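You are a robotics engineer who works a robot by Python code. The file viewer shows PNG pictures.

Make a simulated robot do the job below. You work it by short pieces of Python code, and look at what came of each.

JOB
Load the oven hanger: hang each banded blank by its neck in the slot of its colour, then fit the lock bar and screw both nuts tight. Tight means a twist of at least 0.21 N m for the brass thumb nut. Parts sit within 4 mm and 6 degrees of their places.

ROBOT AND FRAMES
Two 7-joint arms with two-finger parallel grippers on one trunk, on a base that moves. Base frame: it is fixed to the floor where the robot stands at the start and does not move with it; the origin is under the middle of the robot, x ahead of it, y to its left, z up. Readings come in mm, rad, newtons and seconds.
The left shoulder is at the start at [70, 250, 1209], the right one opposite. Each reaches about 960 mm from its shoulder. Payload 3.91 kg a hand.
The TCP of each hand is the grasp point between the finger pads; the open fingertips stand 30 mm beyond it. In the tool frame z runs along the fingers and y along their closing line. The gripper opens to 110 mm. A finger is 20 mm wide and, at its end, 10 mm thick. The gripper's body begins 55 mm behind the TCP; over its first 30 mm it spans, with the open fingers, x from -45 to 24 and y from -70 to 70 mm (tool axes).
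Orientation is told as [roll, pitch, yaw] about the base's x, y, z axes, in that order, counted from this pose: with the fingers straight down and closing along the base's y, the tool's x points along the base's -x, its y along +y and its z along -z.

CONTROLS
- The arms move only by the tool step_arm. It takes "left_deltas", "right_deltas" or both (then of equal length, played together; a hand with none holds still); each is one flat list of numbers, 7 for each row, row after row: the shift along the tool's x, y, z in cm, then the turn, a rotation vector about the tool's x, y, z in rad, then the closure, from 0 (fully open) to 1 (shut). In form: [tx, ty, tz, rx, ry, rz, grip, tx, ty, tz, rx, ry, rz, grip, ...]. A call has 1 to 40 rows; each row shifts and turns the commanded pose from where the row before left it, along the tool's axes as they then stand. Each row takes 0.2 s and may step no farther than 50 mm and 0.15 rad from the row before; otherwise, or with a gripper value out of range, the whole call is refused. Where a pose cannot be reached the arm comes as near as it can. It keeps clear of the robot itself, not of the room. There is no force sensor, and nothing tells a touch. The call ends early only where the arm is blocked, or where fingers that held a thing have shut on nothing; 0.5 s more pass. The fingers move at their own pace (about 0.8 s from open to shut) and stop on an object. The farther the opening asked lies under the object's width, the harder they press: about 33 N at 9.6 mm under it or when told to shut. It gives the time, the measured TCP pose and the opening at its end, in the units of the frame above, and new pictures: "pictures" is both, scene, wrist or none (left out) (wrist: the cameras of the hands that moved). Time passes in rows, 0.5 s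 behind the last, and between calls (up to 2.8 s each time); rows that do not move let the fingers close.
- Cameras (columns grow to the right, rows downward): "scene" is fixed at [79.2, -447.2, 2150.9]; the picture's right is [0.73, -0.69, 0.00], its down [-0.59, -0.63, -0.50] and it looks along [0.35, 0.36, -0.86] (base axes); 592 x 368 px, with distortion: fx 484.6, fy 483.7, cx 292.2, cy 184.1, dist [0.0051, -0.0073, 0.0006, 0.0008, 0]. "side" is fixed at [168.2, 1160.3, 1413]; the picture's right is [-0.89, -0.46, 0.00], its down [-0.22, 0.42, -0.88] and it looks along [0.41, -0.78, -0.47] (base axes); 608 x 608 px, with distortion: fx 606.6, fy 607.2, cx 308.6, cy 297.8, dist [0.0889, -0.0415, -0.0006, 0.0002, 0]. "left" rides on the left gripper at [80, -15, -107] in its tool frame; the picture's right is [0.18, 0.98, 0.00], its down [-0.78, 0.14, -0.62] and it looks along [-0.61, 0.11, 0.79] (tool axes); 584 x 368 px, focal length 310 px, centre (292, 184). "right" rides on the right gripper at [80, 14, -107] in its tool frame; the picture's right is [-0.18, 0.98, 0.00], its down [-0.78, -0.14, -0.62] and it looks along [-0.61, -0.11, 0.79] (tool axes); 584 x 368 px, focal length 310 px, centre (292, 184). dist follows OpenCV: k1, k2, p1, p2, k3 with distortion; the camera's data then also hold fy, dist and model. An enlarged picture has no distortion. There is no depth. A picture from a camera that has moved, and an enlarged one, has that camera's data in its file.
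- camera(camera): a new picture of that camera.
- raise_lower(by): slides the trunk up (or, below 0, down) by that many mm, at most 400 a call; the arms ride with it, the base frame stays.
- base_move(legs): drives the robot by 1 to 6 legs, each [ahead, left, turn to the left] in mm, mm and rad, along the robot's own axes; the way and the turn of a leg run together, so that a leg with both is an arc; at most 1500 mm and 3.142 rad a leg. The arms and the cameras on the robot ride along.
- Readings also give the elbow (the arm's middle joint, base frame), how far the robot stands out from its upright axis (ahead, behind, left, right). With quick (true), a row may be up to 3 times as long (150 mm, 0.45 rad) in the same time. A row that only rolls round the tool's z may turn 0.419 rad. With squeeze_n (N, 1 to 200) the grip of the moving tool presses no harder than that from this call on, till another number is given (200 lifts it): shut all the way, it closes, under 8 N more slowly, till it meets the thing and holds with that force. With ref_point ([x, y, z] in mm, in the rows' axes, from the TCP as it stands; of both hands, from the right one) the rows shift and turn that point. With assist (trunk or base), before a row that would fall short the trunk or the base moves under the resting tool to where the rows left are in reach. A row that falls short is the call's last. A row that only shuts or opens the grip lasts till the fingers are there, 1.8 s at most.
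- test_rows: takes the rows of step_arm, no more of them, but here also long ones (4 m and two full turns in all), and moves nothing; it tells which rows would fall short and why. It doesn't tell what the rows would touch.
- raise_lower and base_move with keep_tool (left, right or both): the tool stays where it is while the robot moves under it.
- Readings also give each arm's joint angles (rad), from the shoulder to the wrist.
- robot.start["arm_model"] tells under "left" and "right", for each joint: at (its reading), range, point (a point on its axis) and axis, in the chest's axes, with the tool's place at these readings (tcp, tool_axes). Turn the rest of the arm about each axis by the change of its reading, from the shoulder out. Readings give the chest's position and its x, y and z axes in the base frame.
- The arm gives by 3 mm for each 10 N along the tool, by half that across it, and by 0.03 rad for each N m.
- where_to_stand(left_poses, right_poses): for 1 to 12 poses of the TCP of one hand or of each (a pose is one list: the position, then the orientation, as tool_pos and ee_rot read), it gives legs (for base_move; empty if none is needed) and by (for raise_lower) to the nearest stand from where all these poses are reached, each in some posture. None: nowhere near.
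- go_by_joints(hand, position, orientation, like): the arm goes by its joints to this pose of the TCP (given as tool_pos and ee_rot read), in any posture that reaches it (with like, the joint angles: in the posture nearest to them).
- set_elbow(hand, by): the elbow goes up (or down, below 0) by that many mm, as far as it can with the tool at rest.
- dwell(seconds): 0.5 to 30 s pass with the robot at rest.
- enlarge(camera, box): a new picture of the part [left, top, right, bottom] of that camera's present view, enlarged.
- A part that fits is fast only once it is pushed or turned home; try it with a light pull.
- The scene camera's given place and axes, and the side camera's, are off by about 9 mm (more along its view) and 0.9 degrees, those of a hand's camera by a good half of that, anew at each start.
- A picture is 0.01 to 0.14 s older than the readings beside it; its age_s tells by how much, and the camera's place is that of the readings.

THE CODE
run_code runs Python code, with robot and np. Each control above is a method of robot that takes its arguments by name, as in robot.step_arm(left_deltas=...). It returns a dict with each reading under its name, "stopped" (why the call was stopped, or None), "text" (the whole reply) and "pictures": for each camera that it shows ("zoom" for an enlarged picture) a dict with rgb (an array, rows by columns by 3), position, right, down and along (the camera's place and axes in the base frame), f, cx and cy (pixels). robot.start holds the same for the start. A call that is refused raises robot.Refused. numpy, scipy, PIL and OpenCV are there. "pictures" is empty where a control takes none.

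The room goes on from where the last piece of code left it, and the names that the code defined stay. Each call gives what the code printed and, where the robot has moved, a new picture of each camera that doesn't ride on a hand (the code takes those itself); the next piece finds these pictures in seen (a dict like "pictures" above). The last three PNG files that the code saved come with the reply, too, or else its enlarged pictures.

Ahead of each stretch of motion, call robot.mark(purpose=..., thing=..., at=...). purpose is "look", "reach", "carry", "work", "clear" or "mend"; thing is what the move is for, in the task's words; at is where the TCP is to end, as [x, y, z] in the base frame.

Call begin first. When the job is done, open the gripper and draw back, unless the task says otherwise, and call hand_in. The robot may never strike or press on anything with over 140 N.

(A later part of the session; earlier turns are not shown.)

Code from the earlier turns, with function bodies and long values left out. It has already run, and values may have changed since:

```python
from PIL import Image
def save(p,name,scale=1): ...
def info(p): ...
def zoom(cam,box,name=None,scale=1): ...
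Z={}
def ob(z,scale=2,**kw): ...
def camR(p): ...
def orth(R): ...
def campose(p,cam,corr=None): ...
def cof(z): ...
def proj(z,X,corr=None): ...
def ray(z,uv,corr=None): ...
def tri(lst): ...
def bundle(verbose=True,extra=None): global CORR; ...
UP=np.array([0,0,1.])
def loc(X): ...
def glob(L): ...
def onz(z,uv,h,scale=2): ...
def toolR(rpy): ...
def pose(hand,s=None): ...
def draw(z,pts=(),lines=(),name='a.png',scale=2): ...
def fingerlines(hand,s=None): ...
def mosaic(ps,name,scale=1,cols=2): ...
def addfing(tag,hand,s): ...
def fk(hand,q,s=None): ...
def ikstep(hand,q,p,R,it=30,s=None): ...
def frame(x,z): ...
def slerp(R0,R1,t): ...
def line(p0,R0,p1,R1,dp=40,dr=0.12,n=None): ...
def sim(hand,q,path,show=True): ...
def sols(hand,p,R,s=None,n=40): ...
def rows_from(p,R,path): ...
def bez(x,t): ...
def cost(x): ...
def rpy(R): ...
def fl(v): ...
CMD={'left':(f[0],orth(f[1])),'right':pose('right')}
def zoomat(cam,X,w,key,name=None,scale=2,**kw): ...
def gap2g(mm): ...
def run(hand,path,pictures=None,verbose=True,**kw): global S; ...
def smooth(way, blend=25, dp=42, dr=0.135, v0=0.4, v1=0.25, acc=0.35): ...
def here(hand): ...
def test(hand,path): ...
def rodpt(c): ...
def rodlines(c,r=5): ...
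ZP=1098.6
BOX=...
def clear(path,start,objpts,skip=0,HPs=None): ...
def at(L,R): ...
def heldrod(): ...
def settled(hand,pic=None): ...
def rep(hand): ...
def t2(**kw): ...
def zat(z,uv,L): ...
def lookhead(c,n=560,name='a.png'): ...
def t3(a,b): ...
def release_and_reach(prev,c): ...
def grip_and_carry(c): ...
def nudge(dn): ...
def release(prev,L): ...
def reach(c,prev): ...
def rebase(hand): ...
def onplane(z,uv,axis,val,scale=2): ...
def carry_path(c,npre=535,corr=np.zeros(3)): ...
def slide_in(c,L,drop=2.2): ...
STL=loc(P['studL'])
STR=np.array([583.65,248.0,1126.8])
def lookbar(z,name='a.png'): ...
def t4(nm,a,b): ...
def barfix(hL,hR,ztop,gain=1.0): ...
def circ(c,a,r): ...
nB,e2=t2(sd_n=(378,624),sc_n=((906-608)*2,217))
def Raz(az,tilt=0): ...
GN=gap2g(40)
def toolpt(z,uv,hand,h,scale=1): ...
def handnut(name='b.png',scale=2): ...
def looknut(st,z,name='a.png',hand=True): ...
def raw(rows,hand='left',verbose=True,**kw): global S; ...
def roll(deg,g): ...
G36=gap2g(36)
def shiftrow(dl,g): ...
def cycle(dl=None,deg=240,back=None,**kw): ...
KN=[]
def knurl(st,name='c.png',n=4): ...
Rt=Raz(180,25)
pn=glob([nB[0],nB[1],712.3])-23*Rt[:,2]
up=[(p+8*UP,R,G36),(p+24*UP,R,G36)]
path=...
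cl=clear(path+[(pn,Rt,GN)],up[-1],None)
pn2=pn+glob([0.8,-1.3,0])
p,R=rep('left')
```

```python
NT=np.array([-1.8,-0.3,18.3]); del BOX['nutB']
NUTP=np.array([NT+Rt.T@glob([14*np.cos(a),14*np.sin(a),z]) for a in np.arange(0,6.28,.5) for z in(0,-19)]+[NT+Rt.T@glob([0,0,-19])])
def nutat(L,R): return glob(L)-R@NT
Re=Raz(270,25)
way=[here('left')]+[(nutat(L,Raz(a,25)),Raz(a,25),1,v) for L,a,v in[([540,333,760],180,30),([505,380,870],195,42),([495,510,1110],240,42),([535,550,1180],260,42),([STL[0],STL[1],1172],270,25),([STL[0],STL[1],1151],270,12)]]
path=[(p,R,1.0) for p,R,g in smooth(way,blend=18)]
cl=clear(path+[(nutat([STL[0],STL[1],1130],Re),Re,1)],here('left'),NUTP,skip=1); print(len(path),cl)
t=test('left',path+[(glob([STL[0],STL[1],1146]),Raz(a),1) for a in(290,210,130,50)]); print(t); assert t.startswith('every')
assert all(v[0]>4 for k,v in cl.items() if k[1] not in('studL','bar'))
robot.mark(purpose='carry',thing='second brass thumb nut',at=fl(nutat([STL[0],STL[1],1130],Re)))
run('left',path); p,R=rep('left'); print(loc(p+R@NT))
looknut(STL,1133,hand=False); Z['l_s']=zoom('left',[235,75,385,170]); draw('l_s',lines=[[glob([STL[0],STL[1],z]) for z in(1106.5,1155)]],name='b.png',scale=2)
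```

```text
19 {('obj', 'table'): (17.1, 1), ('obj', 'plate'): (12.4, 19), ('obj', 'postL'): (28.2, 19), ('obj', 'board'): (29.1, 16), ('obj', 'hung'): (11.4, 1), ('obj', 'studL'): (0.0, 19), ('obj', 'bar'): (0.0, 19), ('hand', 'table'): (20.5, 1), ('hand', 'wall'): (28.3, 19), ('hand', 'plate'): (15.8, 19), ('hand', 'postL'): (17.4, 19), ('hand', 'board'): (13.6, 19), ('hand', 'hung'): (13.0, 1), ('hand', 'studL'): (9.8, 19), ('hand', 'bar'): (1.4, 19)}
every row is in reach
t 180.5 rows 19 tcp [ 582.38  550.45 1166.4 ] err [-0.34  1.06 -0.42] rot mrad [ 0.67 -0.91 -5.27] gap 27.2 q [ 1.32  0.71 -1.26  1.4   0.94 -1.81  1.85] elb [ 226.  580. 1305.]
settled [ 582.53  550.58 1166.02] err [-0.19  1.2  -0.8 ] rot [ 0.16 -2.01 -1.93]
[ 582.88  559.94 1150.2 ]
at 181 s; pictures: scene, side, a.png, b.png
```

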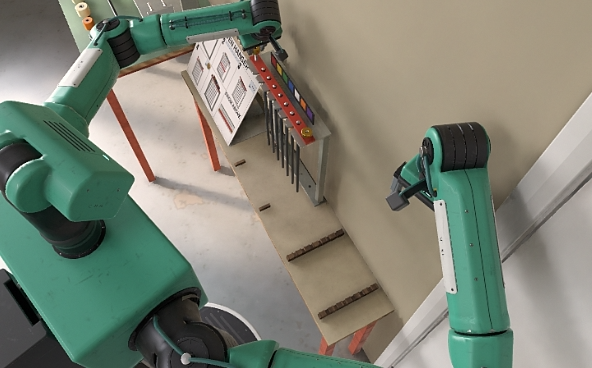

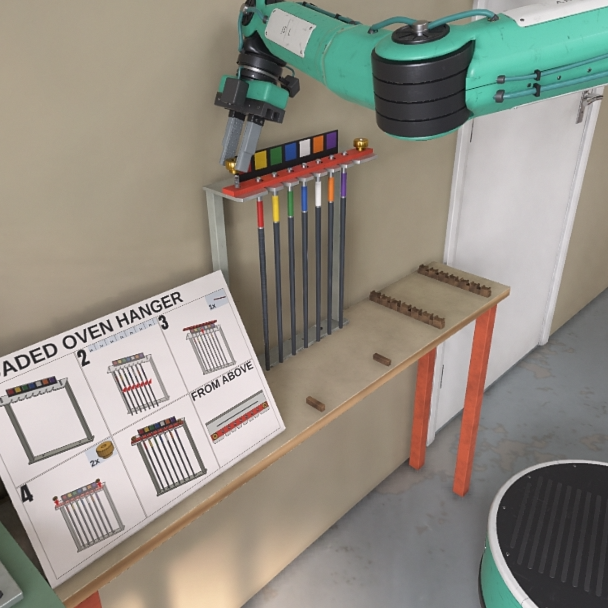

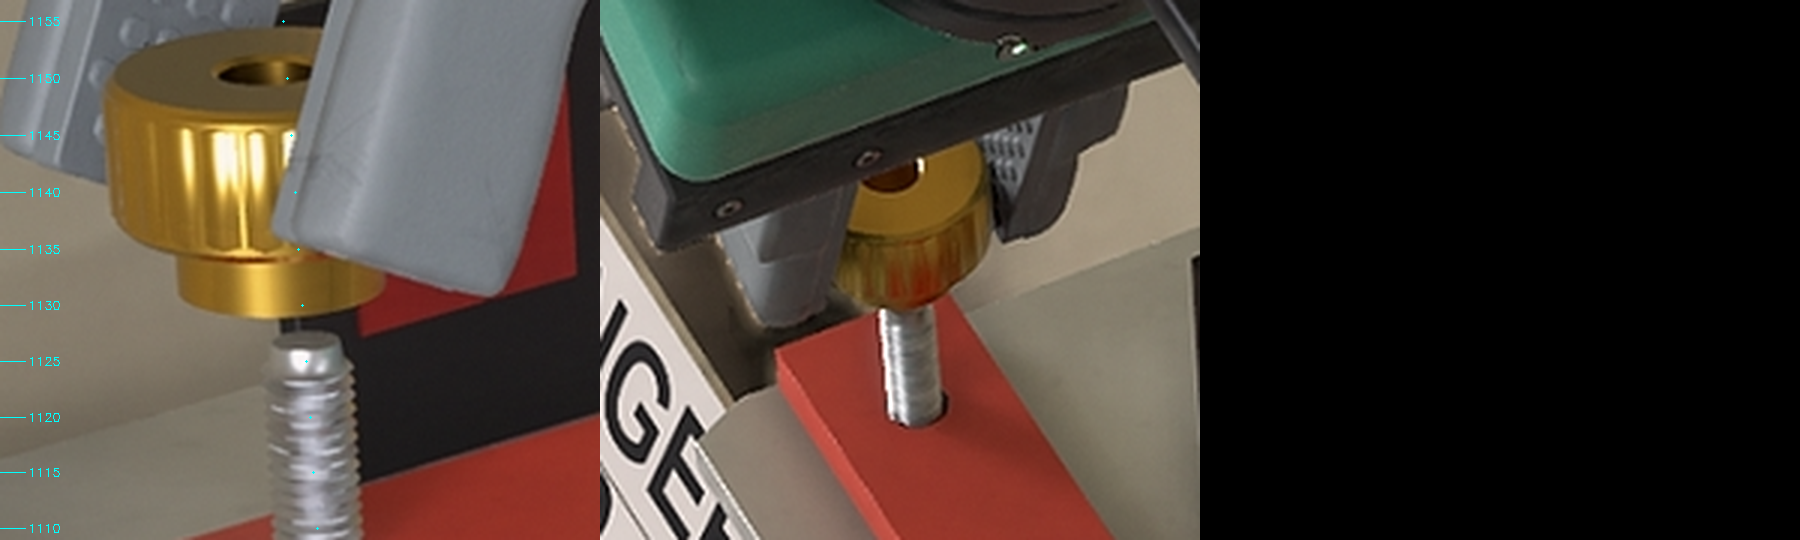

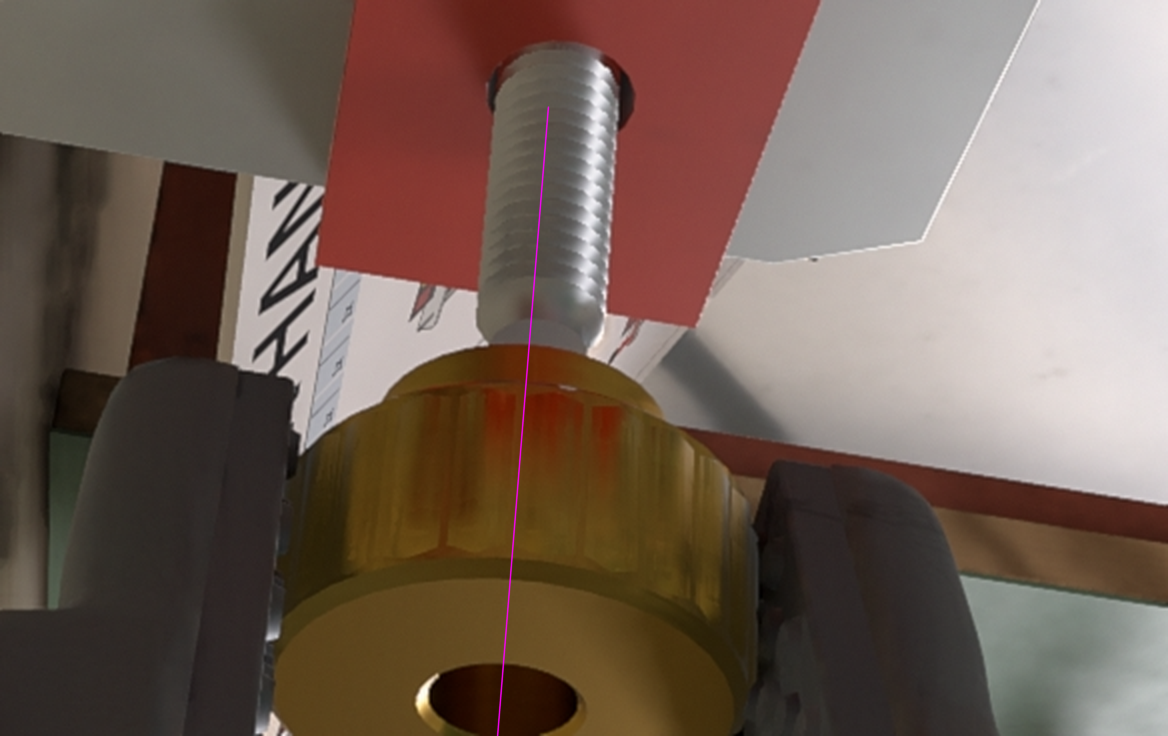

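```python
L,e=t3((266,73),(891,168)); print(L,e,L-STL)
p,R,g=here('left'); d=glob([STL[0]-L[0],STL[1]-L[1],0])
run('left',[(p+d-2*UP,R,1),(p+d-4*UP,R,1)]); rep('left'); looknut(STL,1133)
```

```text
[ 583.54  560.81 1150.91] [0.15 0.15] [ 0.52  2.07 24.06]
t 181.1 rows 2 tcp [ 580.82  547.92 1163.9 ] err [-1.38  0.6   1.08] rot mrad [ 0.67 -0.91 -5.27] gap 27.2 q [ 1.32  0.71 -1.26  1.41  0.94 -1.81  1.86] elb [ 223.  580. 1306.]
settled [ 580.19  547.86 1163.64] err [-2.01  0.54  0.82] rot [-2.29 -1.46 -3.42]
at 181 s; pictures: scene, side, a.png
```

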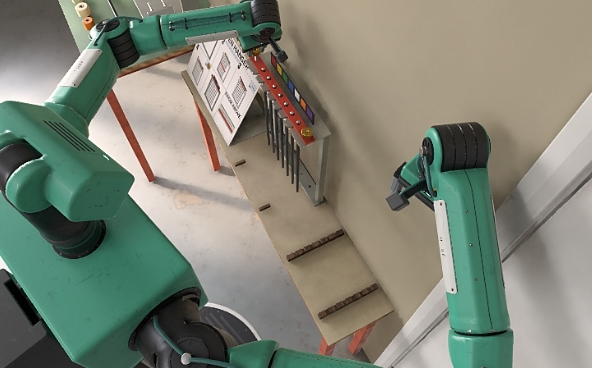

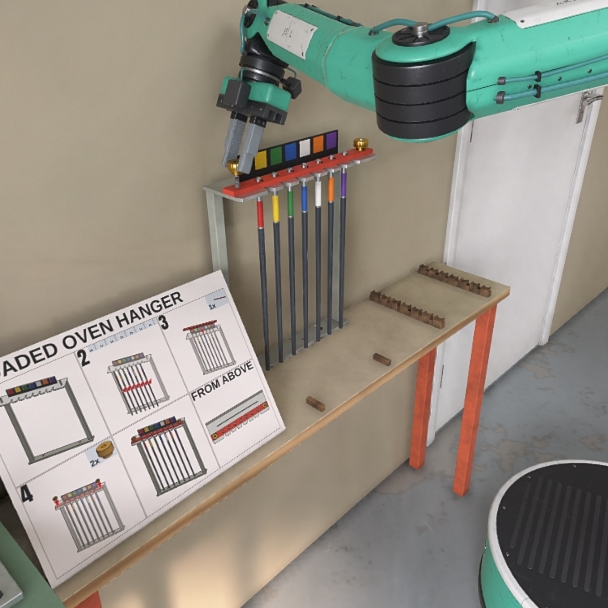

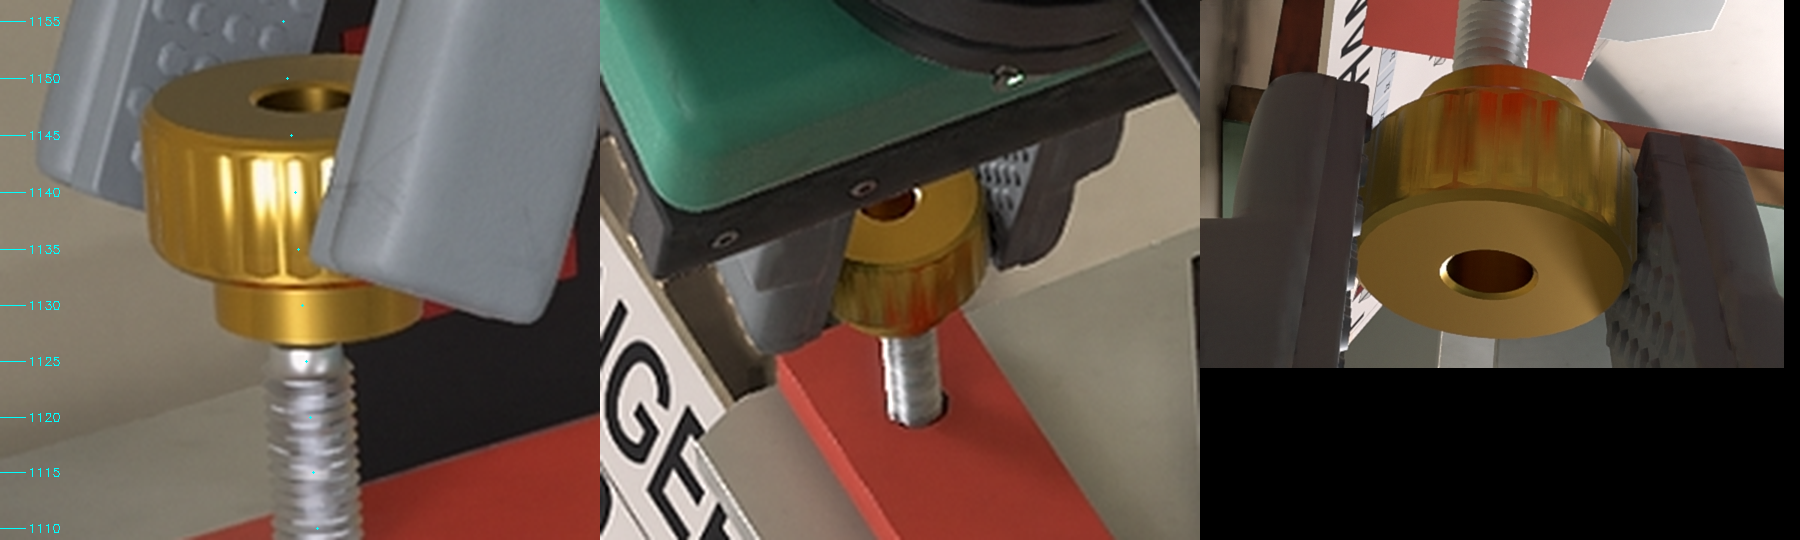

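```python
L,e=t3((304,100),(889,198)); print(L,e,L-STL)
p,R,g=here('left'); d=glob([STL[0]-L[0],STL[1]-L[1],0])*0.6
run('left',[(p+d-a*UP,R,1) for a in(1.5,3.5,6,9)]); ps,_=rep('left')
if (ps-CMD['left'][0])[2]<2.5 and (pose('left')[0]-CMD['left'][0])[2]<2.5:
    run('left',[(p+d-a*UP,R,1) for a in(12,15,18)]); rep('left')
looknut(STL,1128)
```

```text
[ 581.8   558.16 1148.27] [0.06 0.06] [-1.22 -0.59 21.42]
t 182.3 rows 4 tcp [ 582.61  547.49 1154.3 ] err [-0.33 -0.17  0.48] rot mrad [ 0.67 -0.91 -5.27] gap 27.2 q [ 1.3   0.71 -1.26  1.4   0.93 -1.8   1.86] elb [ 226.  582. 1302.]
settled [ 581.7   549.43 1154.78] err [-1.23  1.77  0.95] rot [ 0.45 -0.52 -2.52]
t 183.0 rows 3 tcp [ 582.33  549.18 1147.  ] err [-0.61  1.51  2.18] rot mrad [ 0.67  0.9  -4.42] gap 27.2 q [ 1.29  0.71 -1.26  1.39  0.92 -1.79  1.87] elb [ 224.  580. 1297.]
settled [ 582.41  549.34 1146.52] err [-0.52  1.67  1.69] rot [ 1.53  0.2  -0.66]
at 183 s; pictures: scene, side, a.png
```

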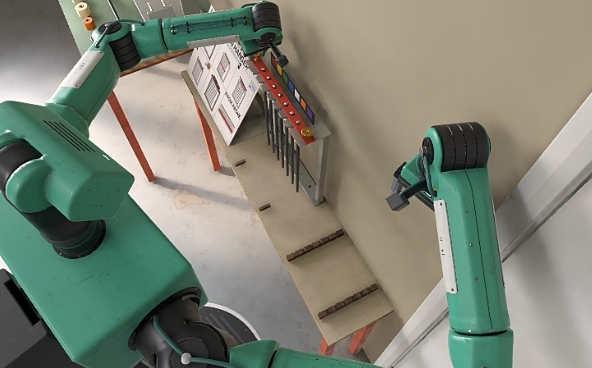

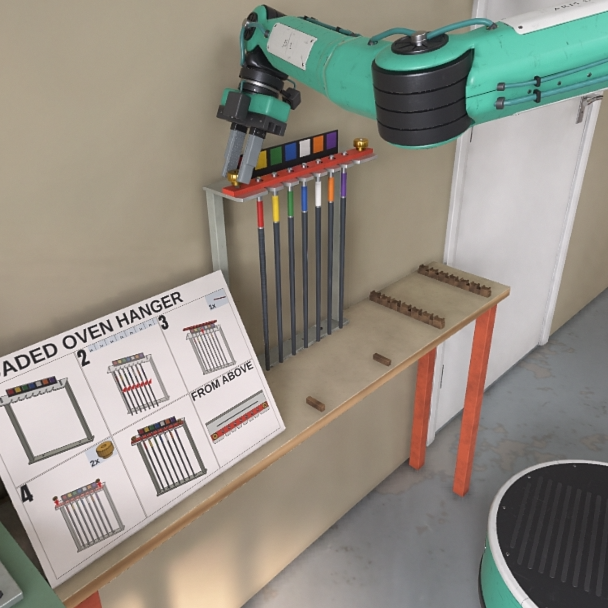

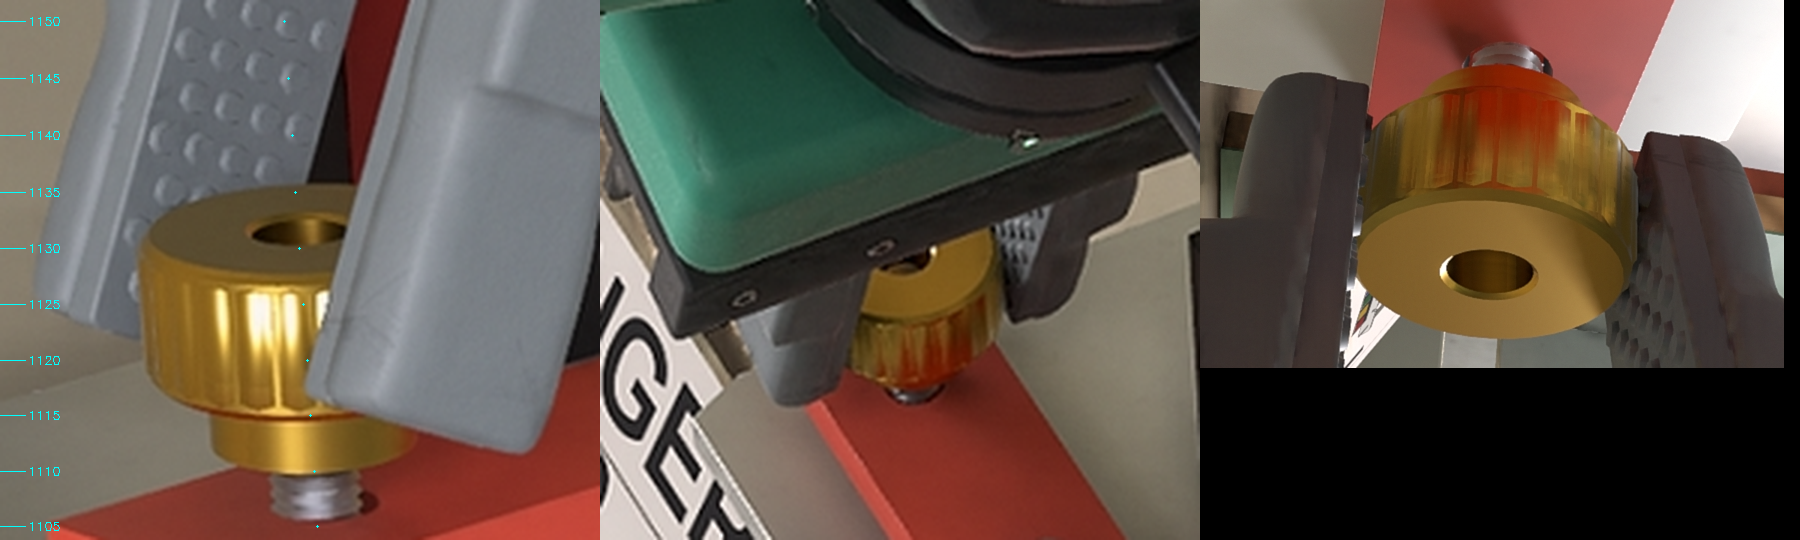

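```python
pv=glob([STL[0]+0.4,STL[1]-0.9,1147]); Rv=Raz(290)
robot.mark(purpose='work',thing='second brass thumb nut',at=fl(pv-4*UP))
p,R,g=here('left'); c0=p+22*R[:,2]; c1=pv+22*Rv[:,2]
path=[(p,R,G36)]+[(c-22*Rr[:,2],Rr,G36) for c,Rr in line(c0,R,c1,Rv,n=5)]
print(clear(path,here('left'),None))
run('left',path); rep('left'); looknut(STL,1128,'a.png')
```

```text
{('hand', 'wall'): (13.9, 5), ('hand', 'plate'): (14.8, 0), ('hand', 'postL'): (16.4, 0), ('hand', 'board'): (11.9, 0), ('hand', 'hung'): (32.5, 5), ('hand', 'studL'): (10.3, 0), ('hand', 'bar'): (0.4, 0)}
t 184.9 rows 6 tcp [ 582.89  558.81 1147.7 ] err [-0.53  0.96  0.7 ] rot mrad [-0.94 -0.34 -0.91] gap 36.0 q [ 1.22  0.72 -1.03  1.23  1.22 -1.75  2.04] elb [ 212.  582. 1283.]
settled [ 582.29  559.75 1148.55] err [-1.14  1.9   1.55] rot [-2.54 -1.6   1.17]
at 185 s; pictures: scene, side, a.png
```

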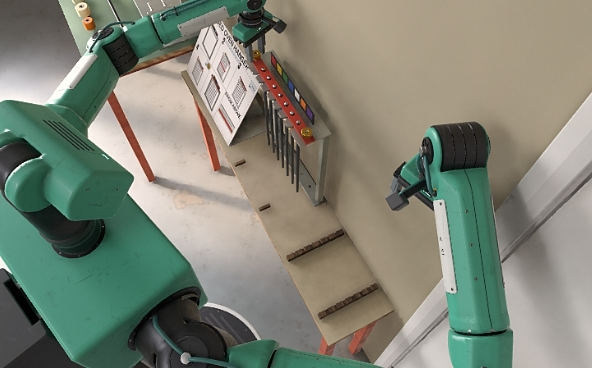

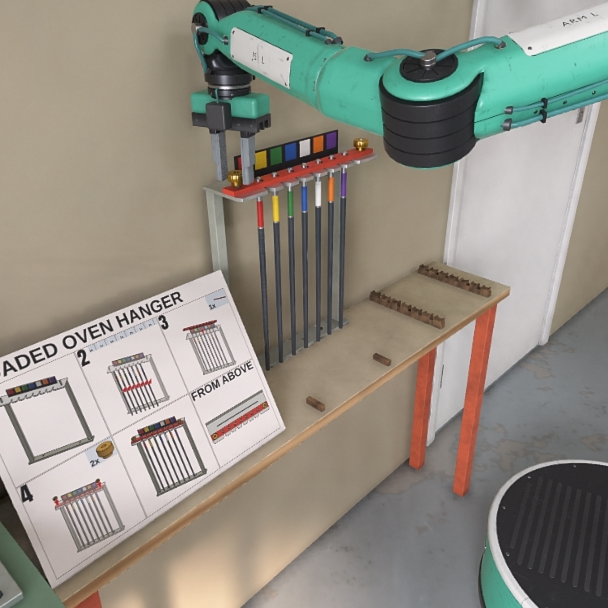

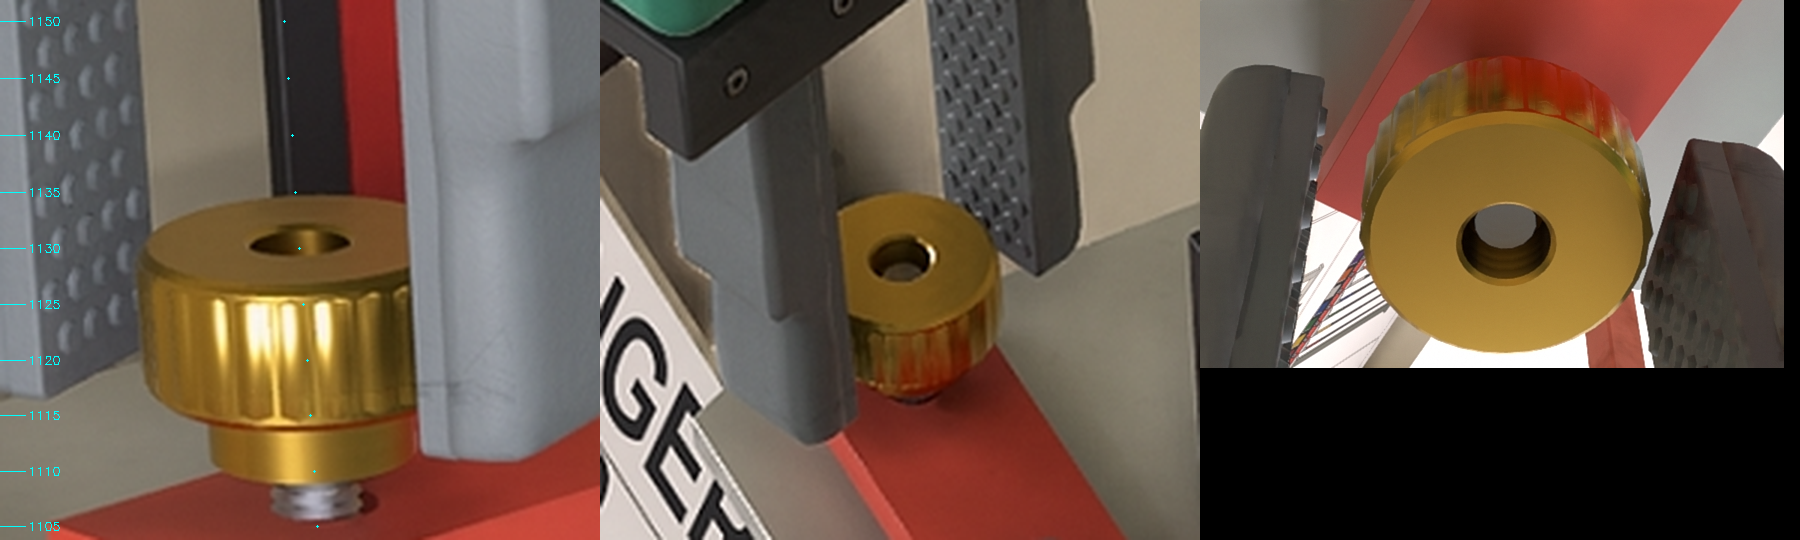

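```python
raw([shiftrow([-0.4,-1.0,0],G36),[0,0,0,0,0,0,1.0],shiftrow([0,0,-2.2],1.0)]+roll(240,1.0)); rep('left'); looknut(STL,1128,'a.png')
```

```text
t 188.3 tcp [ 581.26  556.89 1146.9 ] err [-1.76  0.04  2.1 ] rot [-0.89  2.05 -4.12] gap 26.7 az 50.0 q [ 1.36  0.77 -1.3   1.23  1.39 -1.63 -2.12]
settled [ 581.22  556.95 1147.26] err [-1.8   0.1   2.46] rot [-1.81  0.73  0.68]
at 188 s; pictures: scene, side, a.png
```

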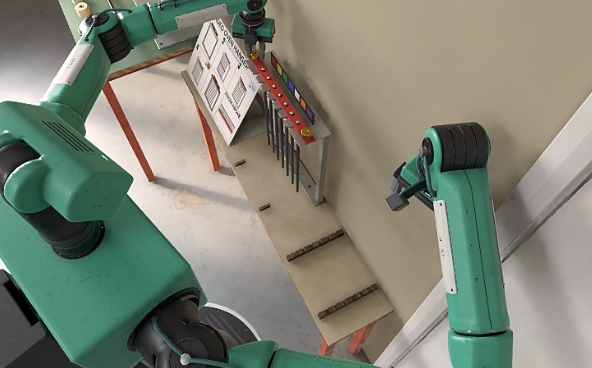

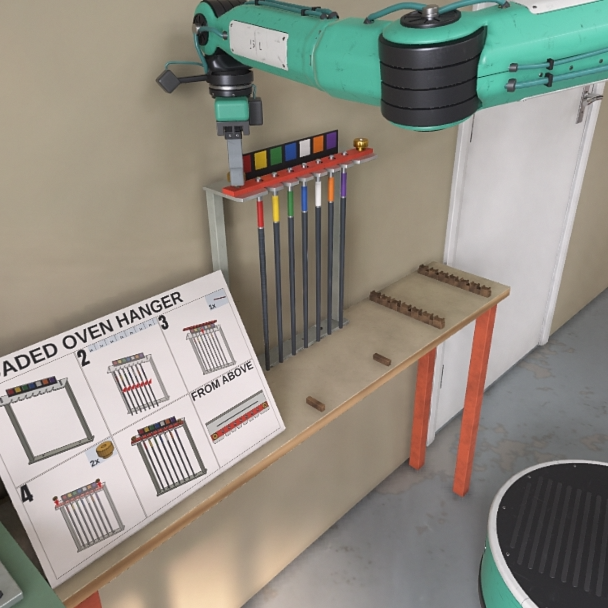

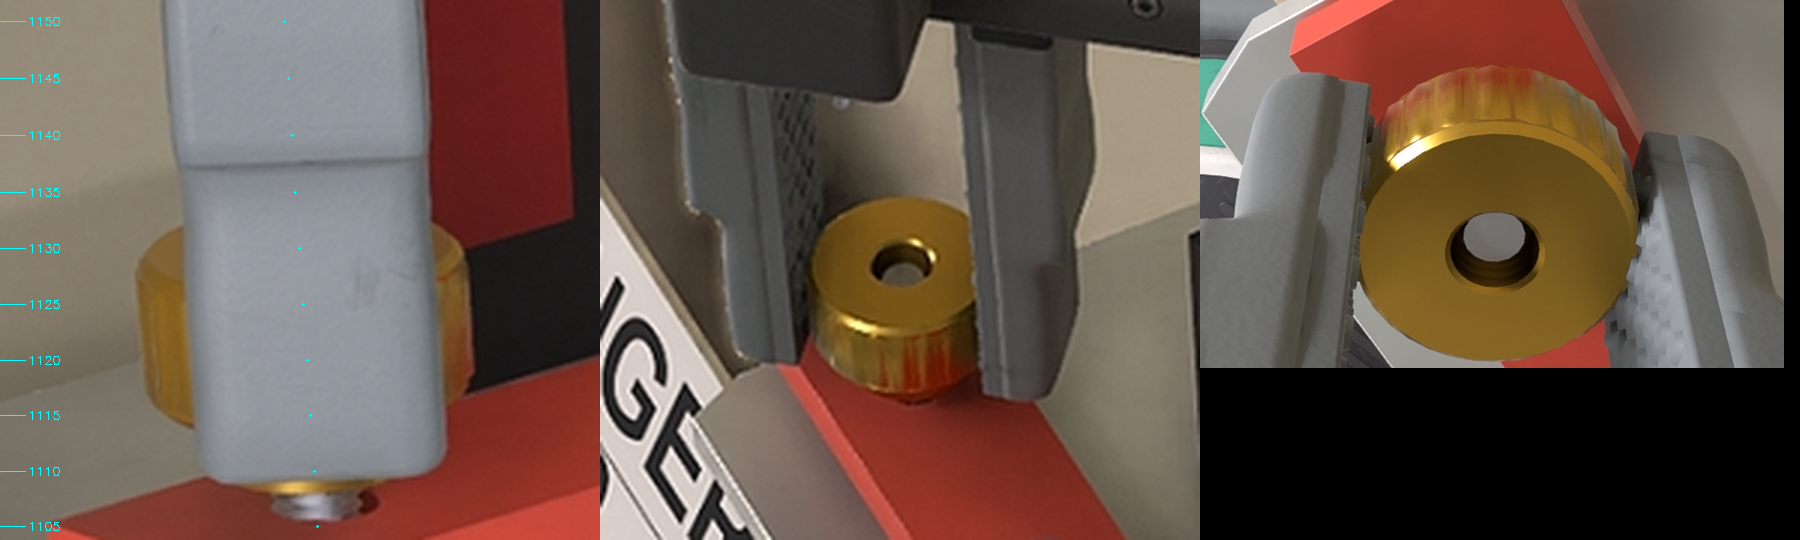

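```python
cycle(); cycle(); looknut(STL,1128,'a.png'); cycle([0,0,-1.7]); cycle(); rep('left'); looknut(STL,1125,'b.png')
```

```text
t 194.3 tcp [ 581.63  557.41 1144.7 ] err [-1.39  0.56 -0.1 ] rot [-0.89  2.05 -2.12] gap 26.8 az 50.0 q [ 1.35  0.77 -1.29  1.23  1.38 -1.63 -2.11]
t 200.4 tcp [ 582.14  556.72 1145.8 ] err [-0.88 -0.12  1.  ] rot [-0.12  1.41 -8.12] gap 26.9 az 50.0 q [ 1.36  0.77 -1.3   1.23  1.39 -1.62 -2.12]
t 206.6 tcp [ 581.93  557.08 1143.5 ] err [-1.09  0.23  0.4 ] rot [-3.71  1.81 -1.12] gap 26.7 az 50.0 q [ 1.36  0.77 -1.31  1.23  1.39 -1.62 -2.11]
t 213.2 tcp [ 582.23  557.48 1144.  ] err [-0.79  0.63  0.9 ] rot [ 0.64  0.77 -1.12] gap 26.8 az 50.0 q [ 1.35  0.77 -1.3   1.23  1.38 -1.62 -2.11]
settled [ 581.92  557.8  1143.28] err [-1.11  0.96  0.18] rot [0.96 1.18 1.92]
at 213 s; pictures: scene, side, a.png, b.png
```

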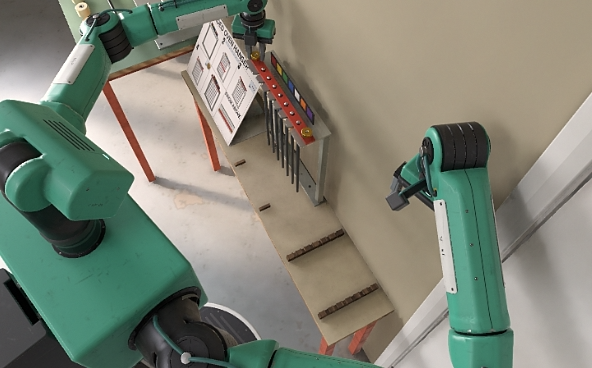

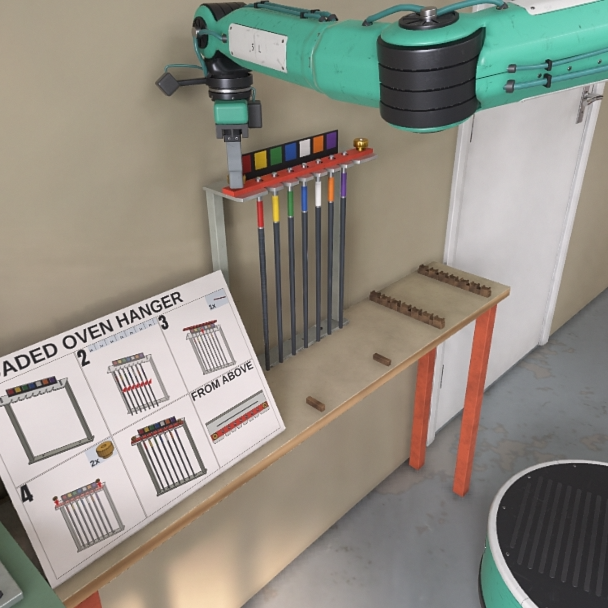

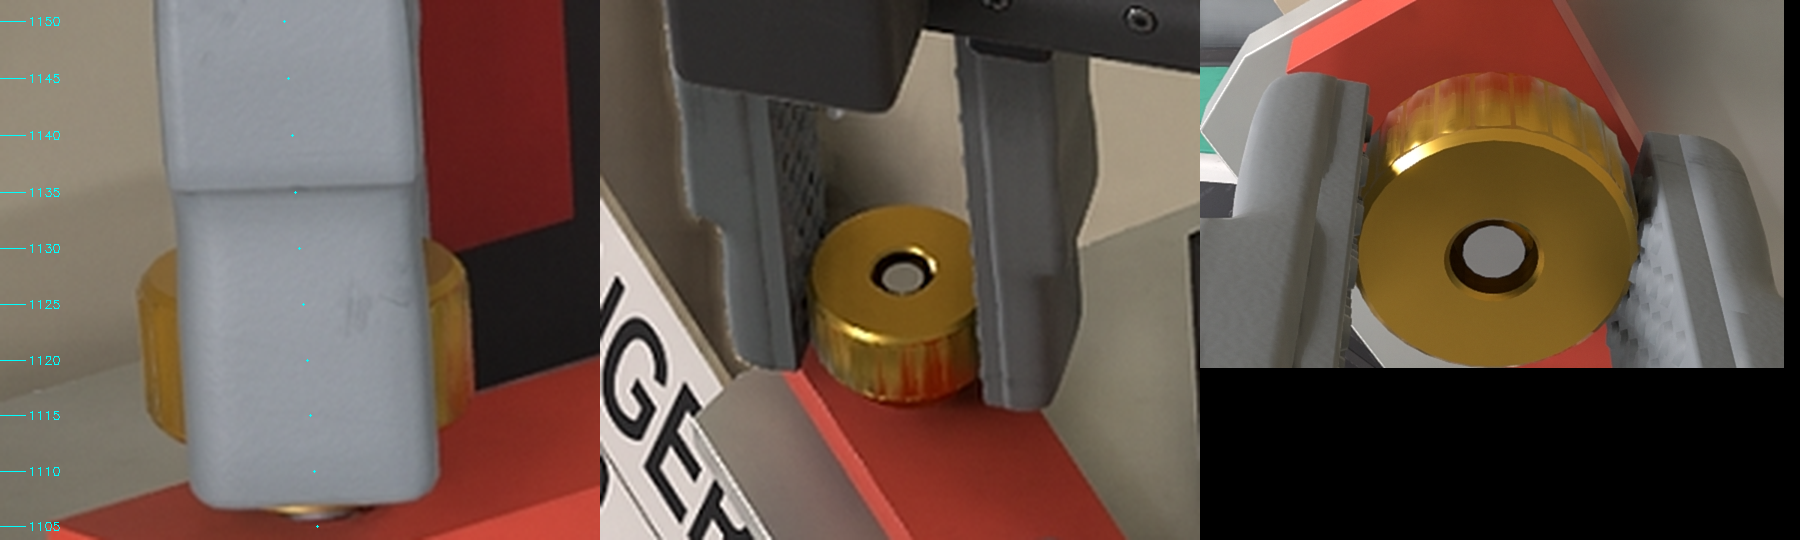

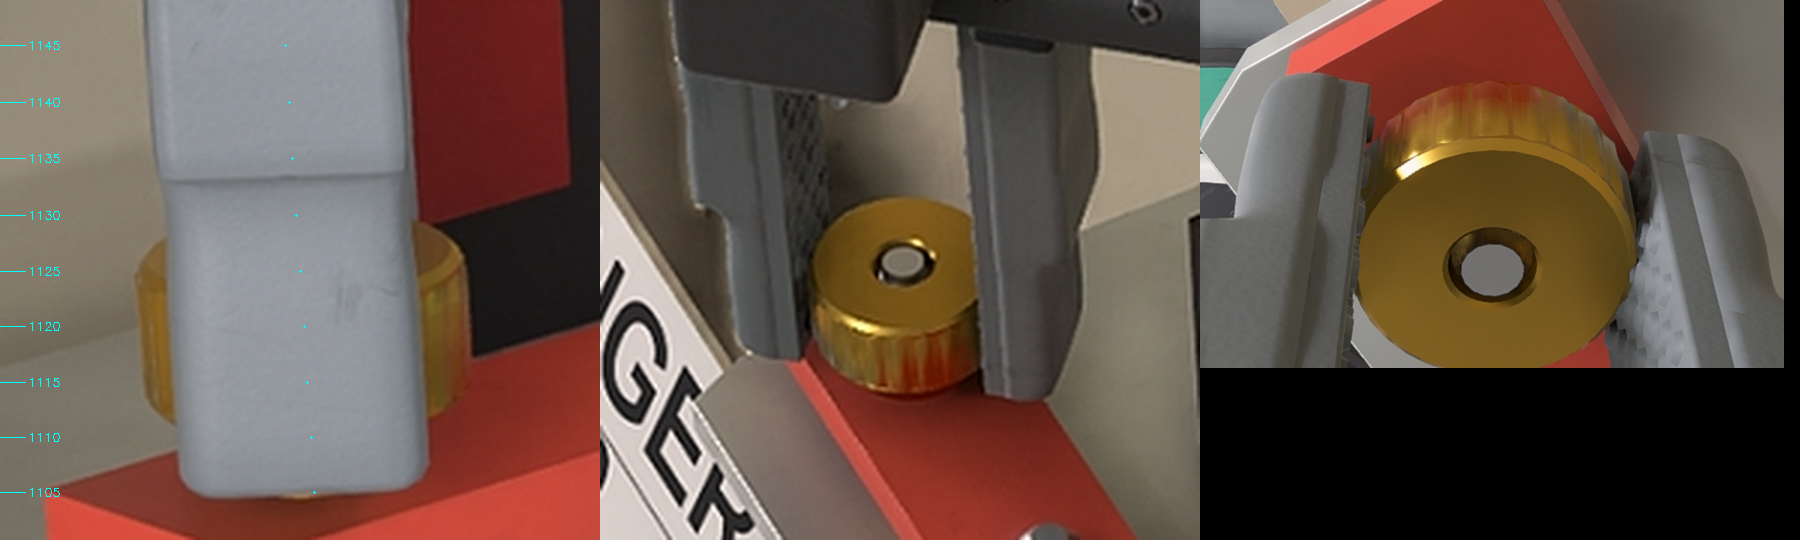

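```python
cycle(); rep('left'); KN.clear(); knurl(STL)
raw([[0,0,0,0,0,0,G36]]+roll(-165,G36)+[[0,0,0,0,0,0,1.0]]+[[0,0,0,0,0,float(np.radians(a)),1.0] for a in(12,20,18,14,10,8)]); rep('left'); knurl(STL)
raw([[0,0,0,0,0,float(np.radians(4)),1.0]]*2); rep('left'); knurl(STL,n=3)
```

```text
t 219.3 tcp [ 581.12  558.09 1144.1 ] err [-1.9   1.25  1.  ] rot [ 2.7   1.65 -4.12] gap 27.1 az 50.0 q [ 1.36  0.77 -1.31  1.23  1.39 -1.62 -2.11]
settled [ 582.75  558.93 1143.55] err [-0.27  2.09  0.45] rot [-0.12  1.13 -2.68]
t 224.2 tcp [ 581.02  558.07 1144.6 ] err [-2.    1.22  1.5 ] rot [-1.32  2.88  0.26] gap 26.6 az 133.0 q [ 1.32  0.76 -1.24  1.23  1.35 -1.66 -0.67]
settled [ 583.12  559.12 1144.54] err [0.1  2.27 1.44] rot [-1.9   2.28  2.08]
t 224.9 tcp [ 581.02  558.07 1144.4 ] err [-2.    1.22  1.3 ] rot [-2.79  0.48  9.88] gap 26.7 az 125.0 q [ 1.32  0.76 -1.24  1.23  1.35 -1.65 -0.8 ]
settled [ 581.87  558.28 1144.55] err [-1.15  1.43  1.45] rot [-3.03  0.48 13.83]
at 225 s; pictures: scene, side, c.png
```

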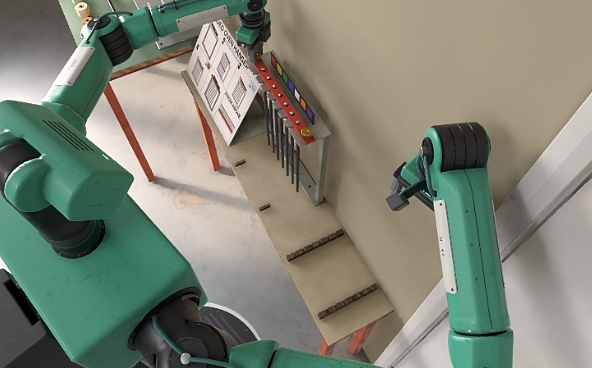

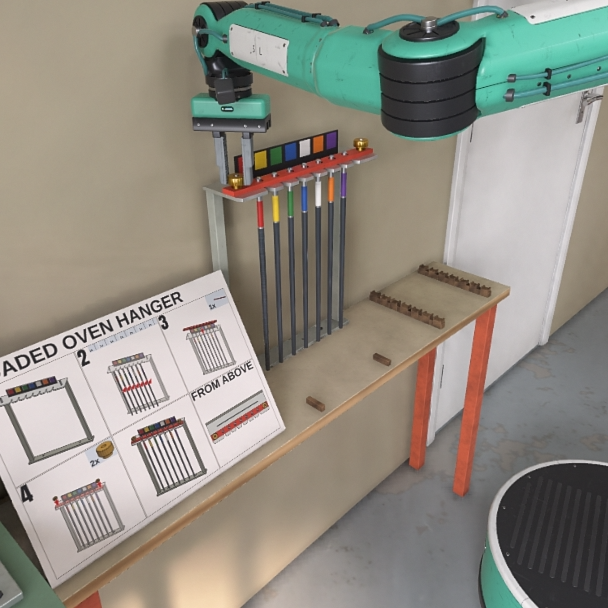

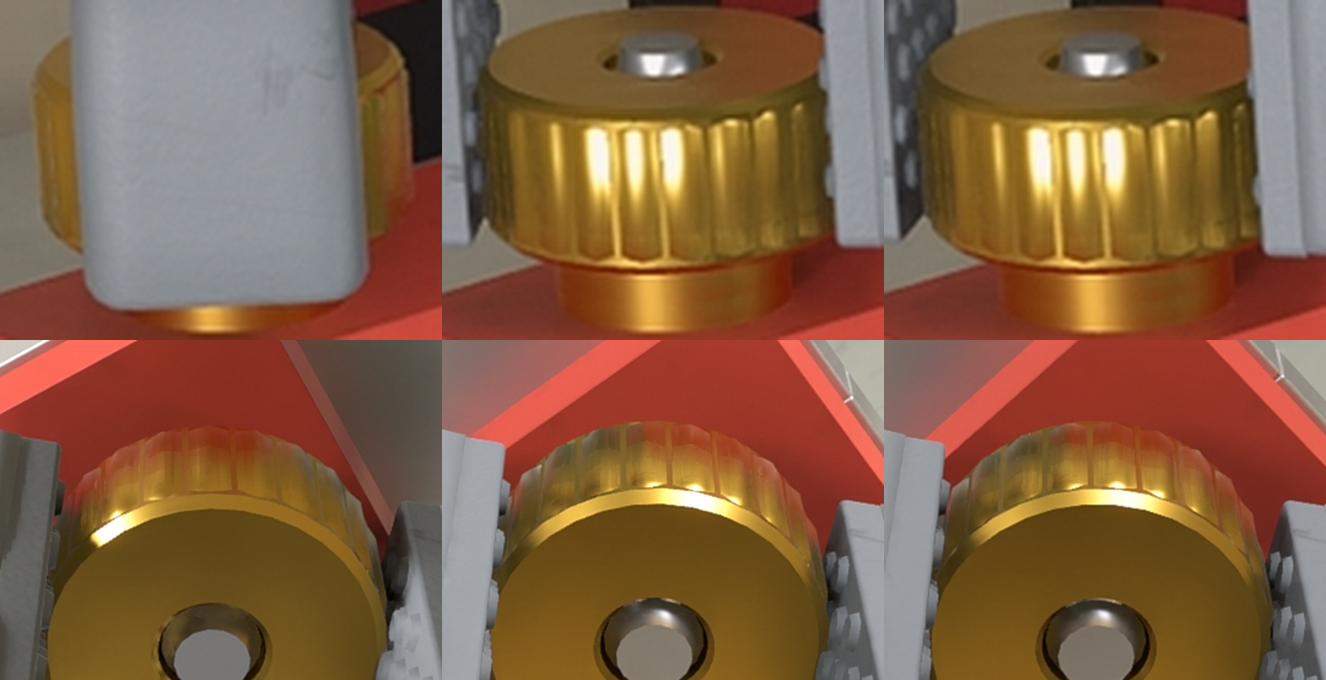

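```python
p,R,g=here('left'); pe=glob([455,520,1235])
robot.mark(purpose='clear',thing='second brass thumb nut',at=fl(pe))
raw([[0,0,0,0,0,0,G36]]); rep('left')
p,R,g=here('left'); up=[(p+8*UP,R,G36),(p+26*UP,R,G36)]
path=smooth([up[-1],(glob([572,556,1200]),R,G36),(pe,R,0.0)],blend=15)+[(pe,R,0.0)]
print(clear(path,up[-1],None),test('left',up+path))
run('left',up+path)
zoomat('side',glob([583,403,1085]),190,'sd_f1','a.png'); zoomat('scene',glob([583,403,1100]),170,'sc_f1','b.png')
ims=[]
for st in(STL,STR):
    X=glob([st[0],st[1],1118]); zoomat('side',X,100,'sd_k'); uv=proj('sd_k',X); x0,y0=int(uv[0])-65,int(uv[1])-45
    ims.append(Image.fromarray(Z['sd_k']['rgb']).crop((x0,y0,x0+130,y0+150)).resize((442,510),Image.LANCZOS))
mosaic(ims,'c.png')
```

```text
t 225.5 tcp [ 582.85  557.86 1144.  ] err [-0.17  1.02  0.9 ] rot [-1.97  1.06 -0.12] gap 35.6 az 125.0 q [ 1.32  0.76 -1.24  1.23  1.35 -1.65 -0.81]
settled [ 581.85  557.54 1142.27] err [-1.17  0.69 -0.83] rot [-2.07  2.57  4.86]
{('hand', 'wall'): (25.9, 0), ('hand', 'board'): (31.0, 0), ('hand', 'studL'): (20.1, 0), ('hand', 'bar'): (31.1, 0)} every row is in reach
t 227.5 rows 9 tcp [ 453.28  522.49 1234.  ] err [-1.72  2.49 -1.  ] rot mrad [ 1.56 -7.45  0.89] gap 109.6 q [ 1.35  1.05 -1.16  1.76  1.5  -1.8  -0.56] elb [ 109.  643. 1339.]
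at 228 s; pictures: scene, side, a.png, b.png, c.png
```

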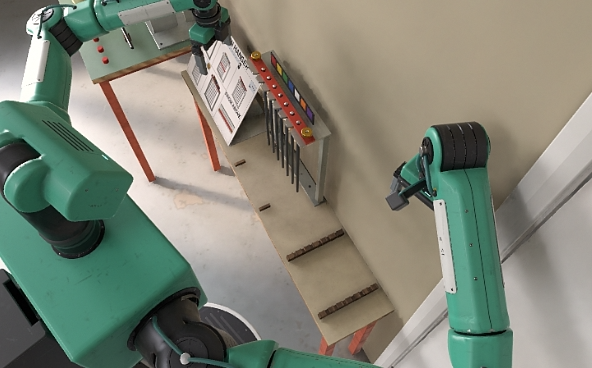

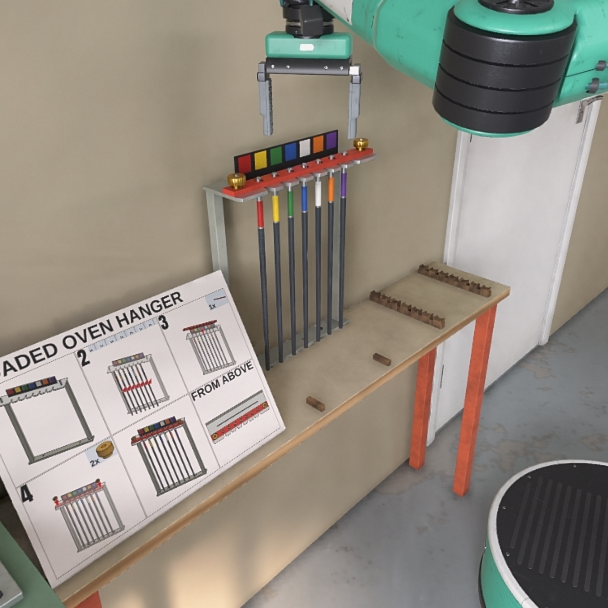

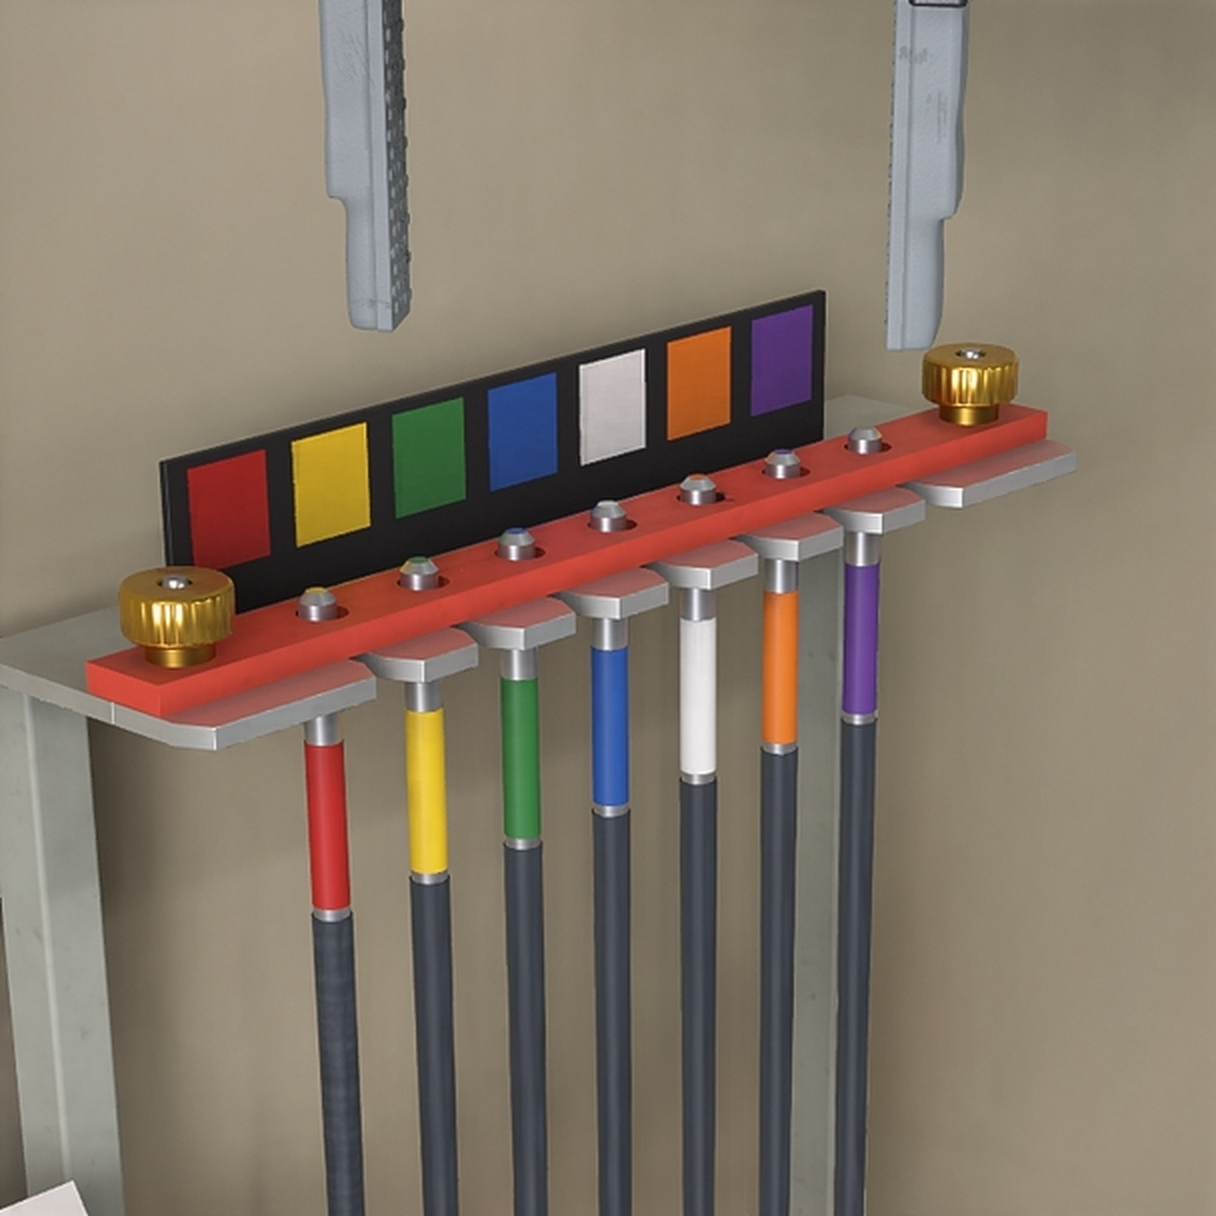

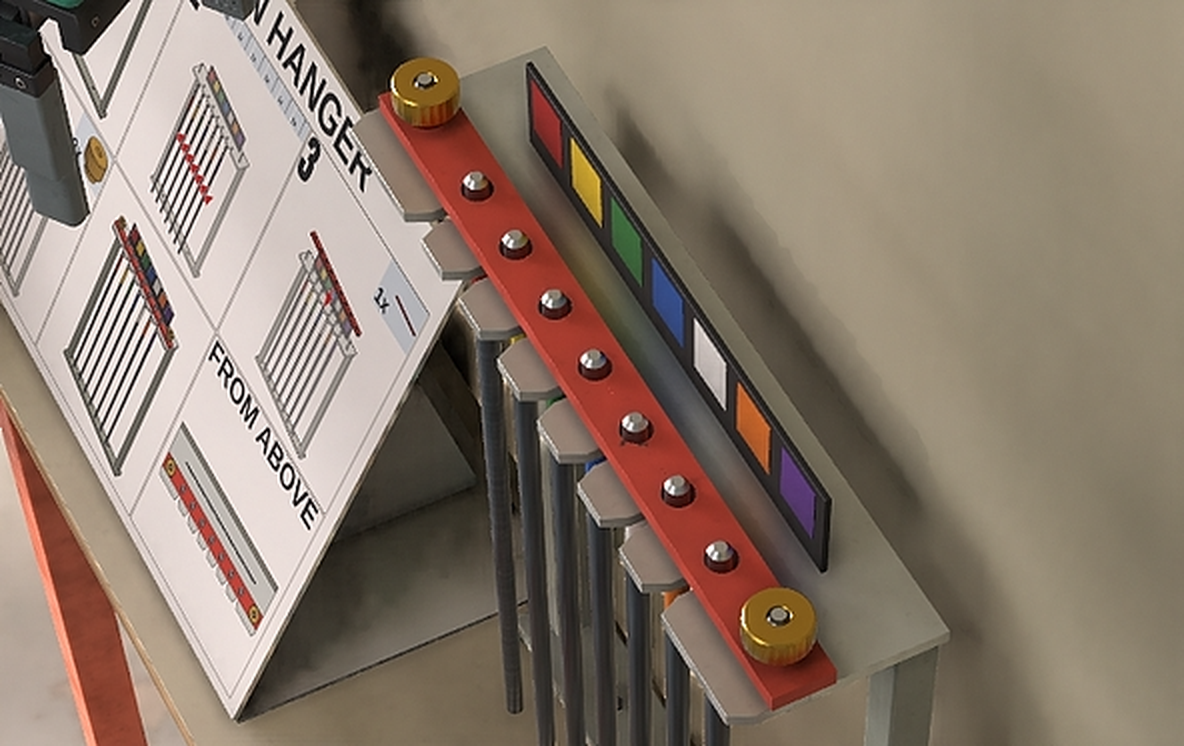

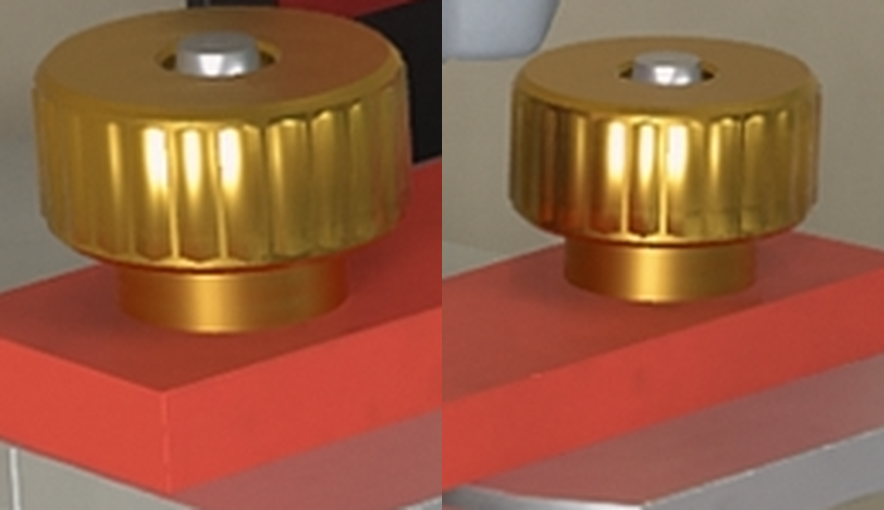

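Request:
hand_in()

```text
Handed in.
```

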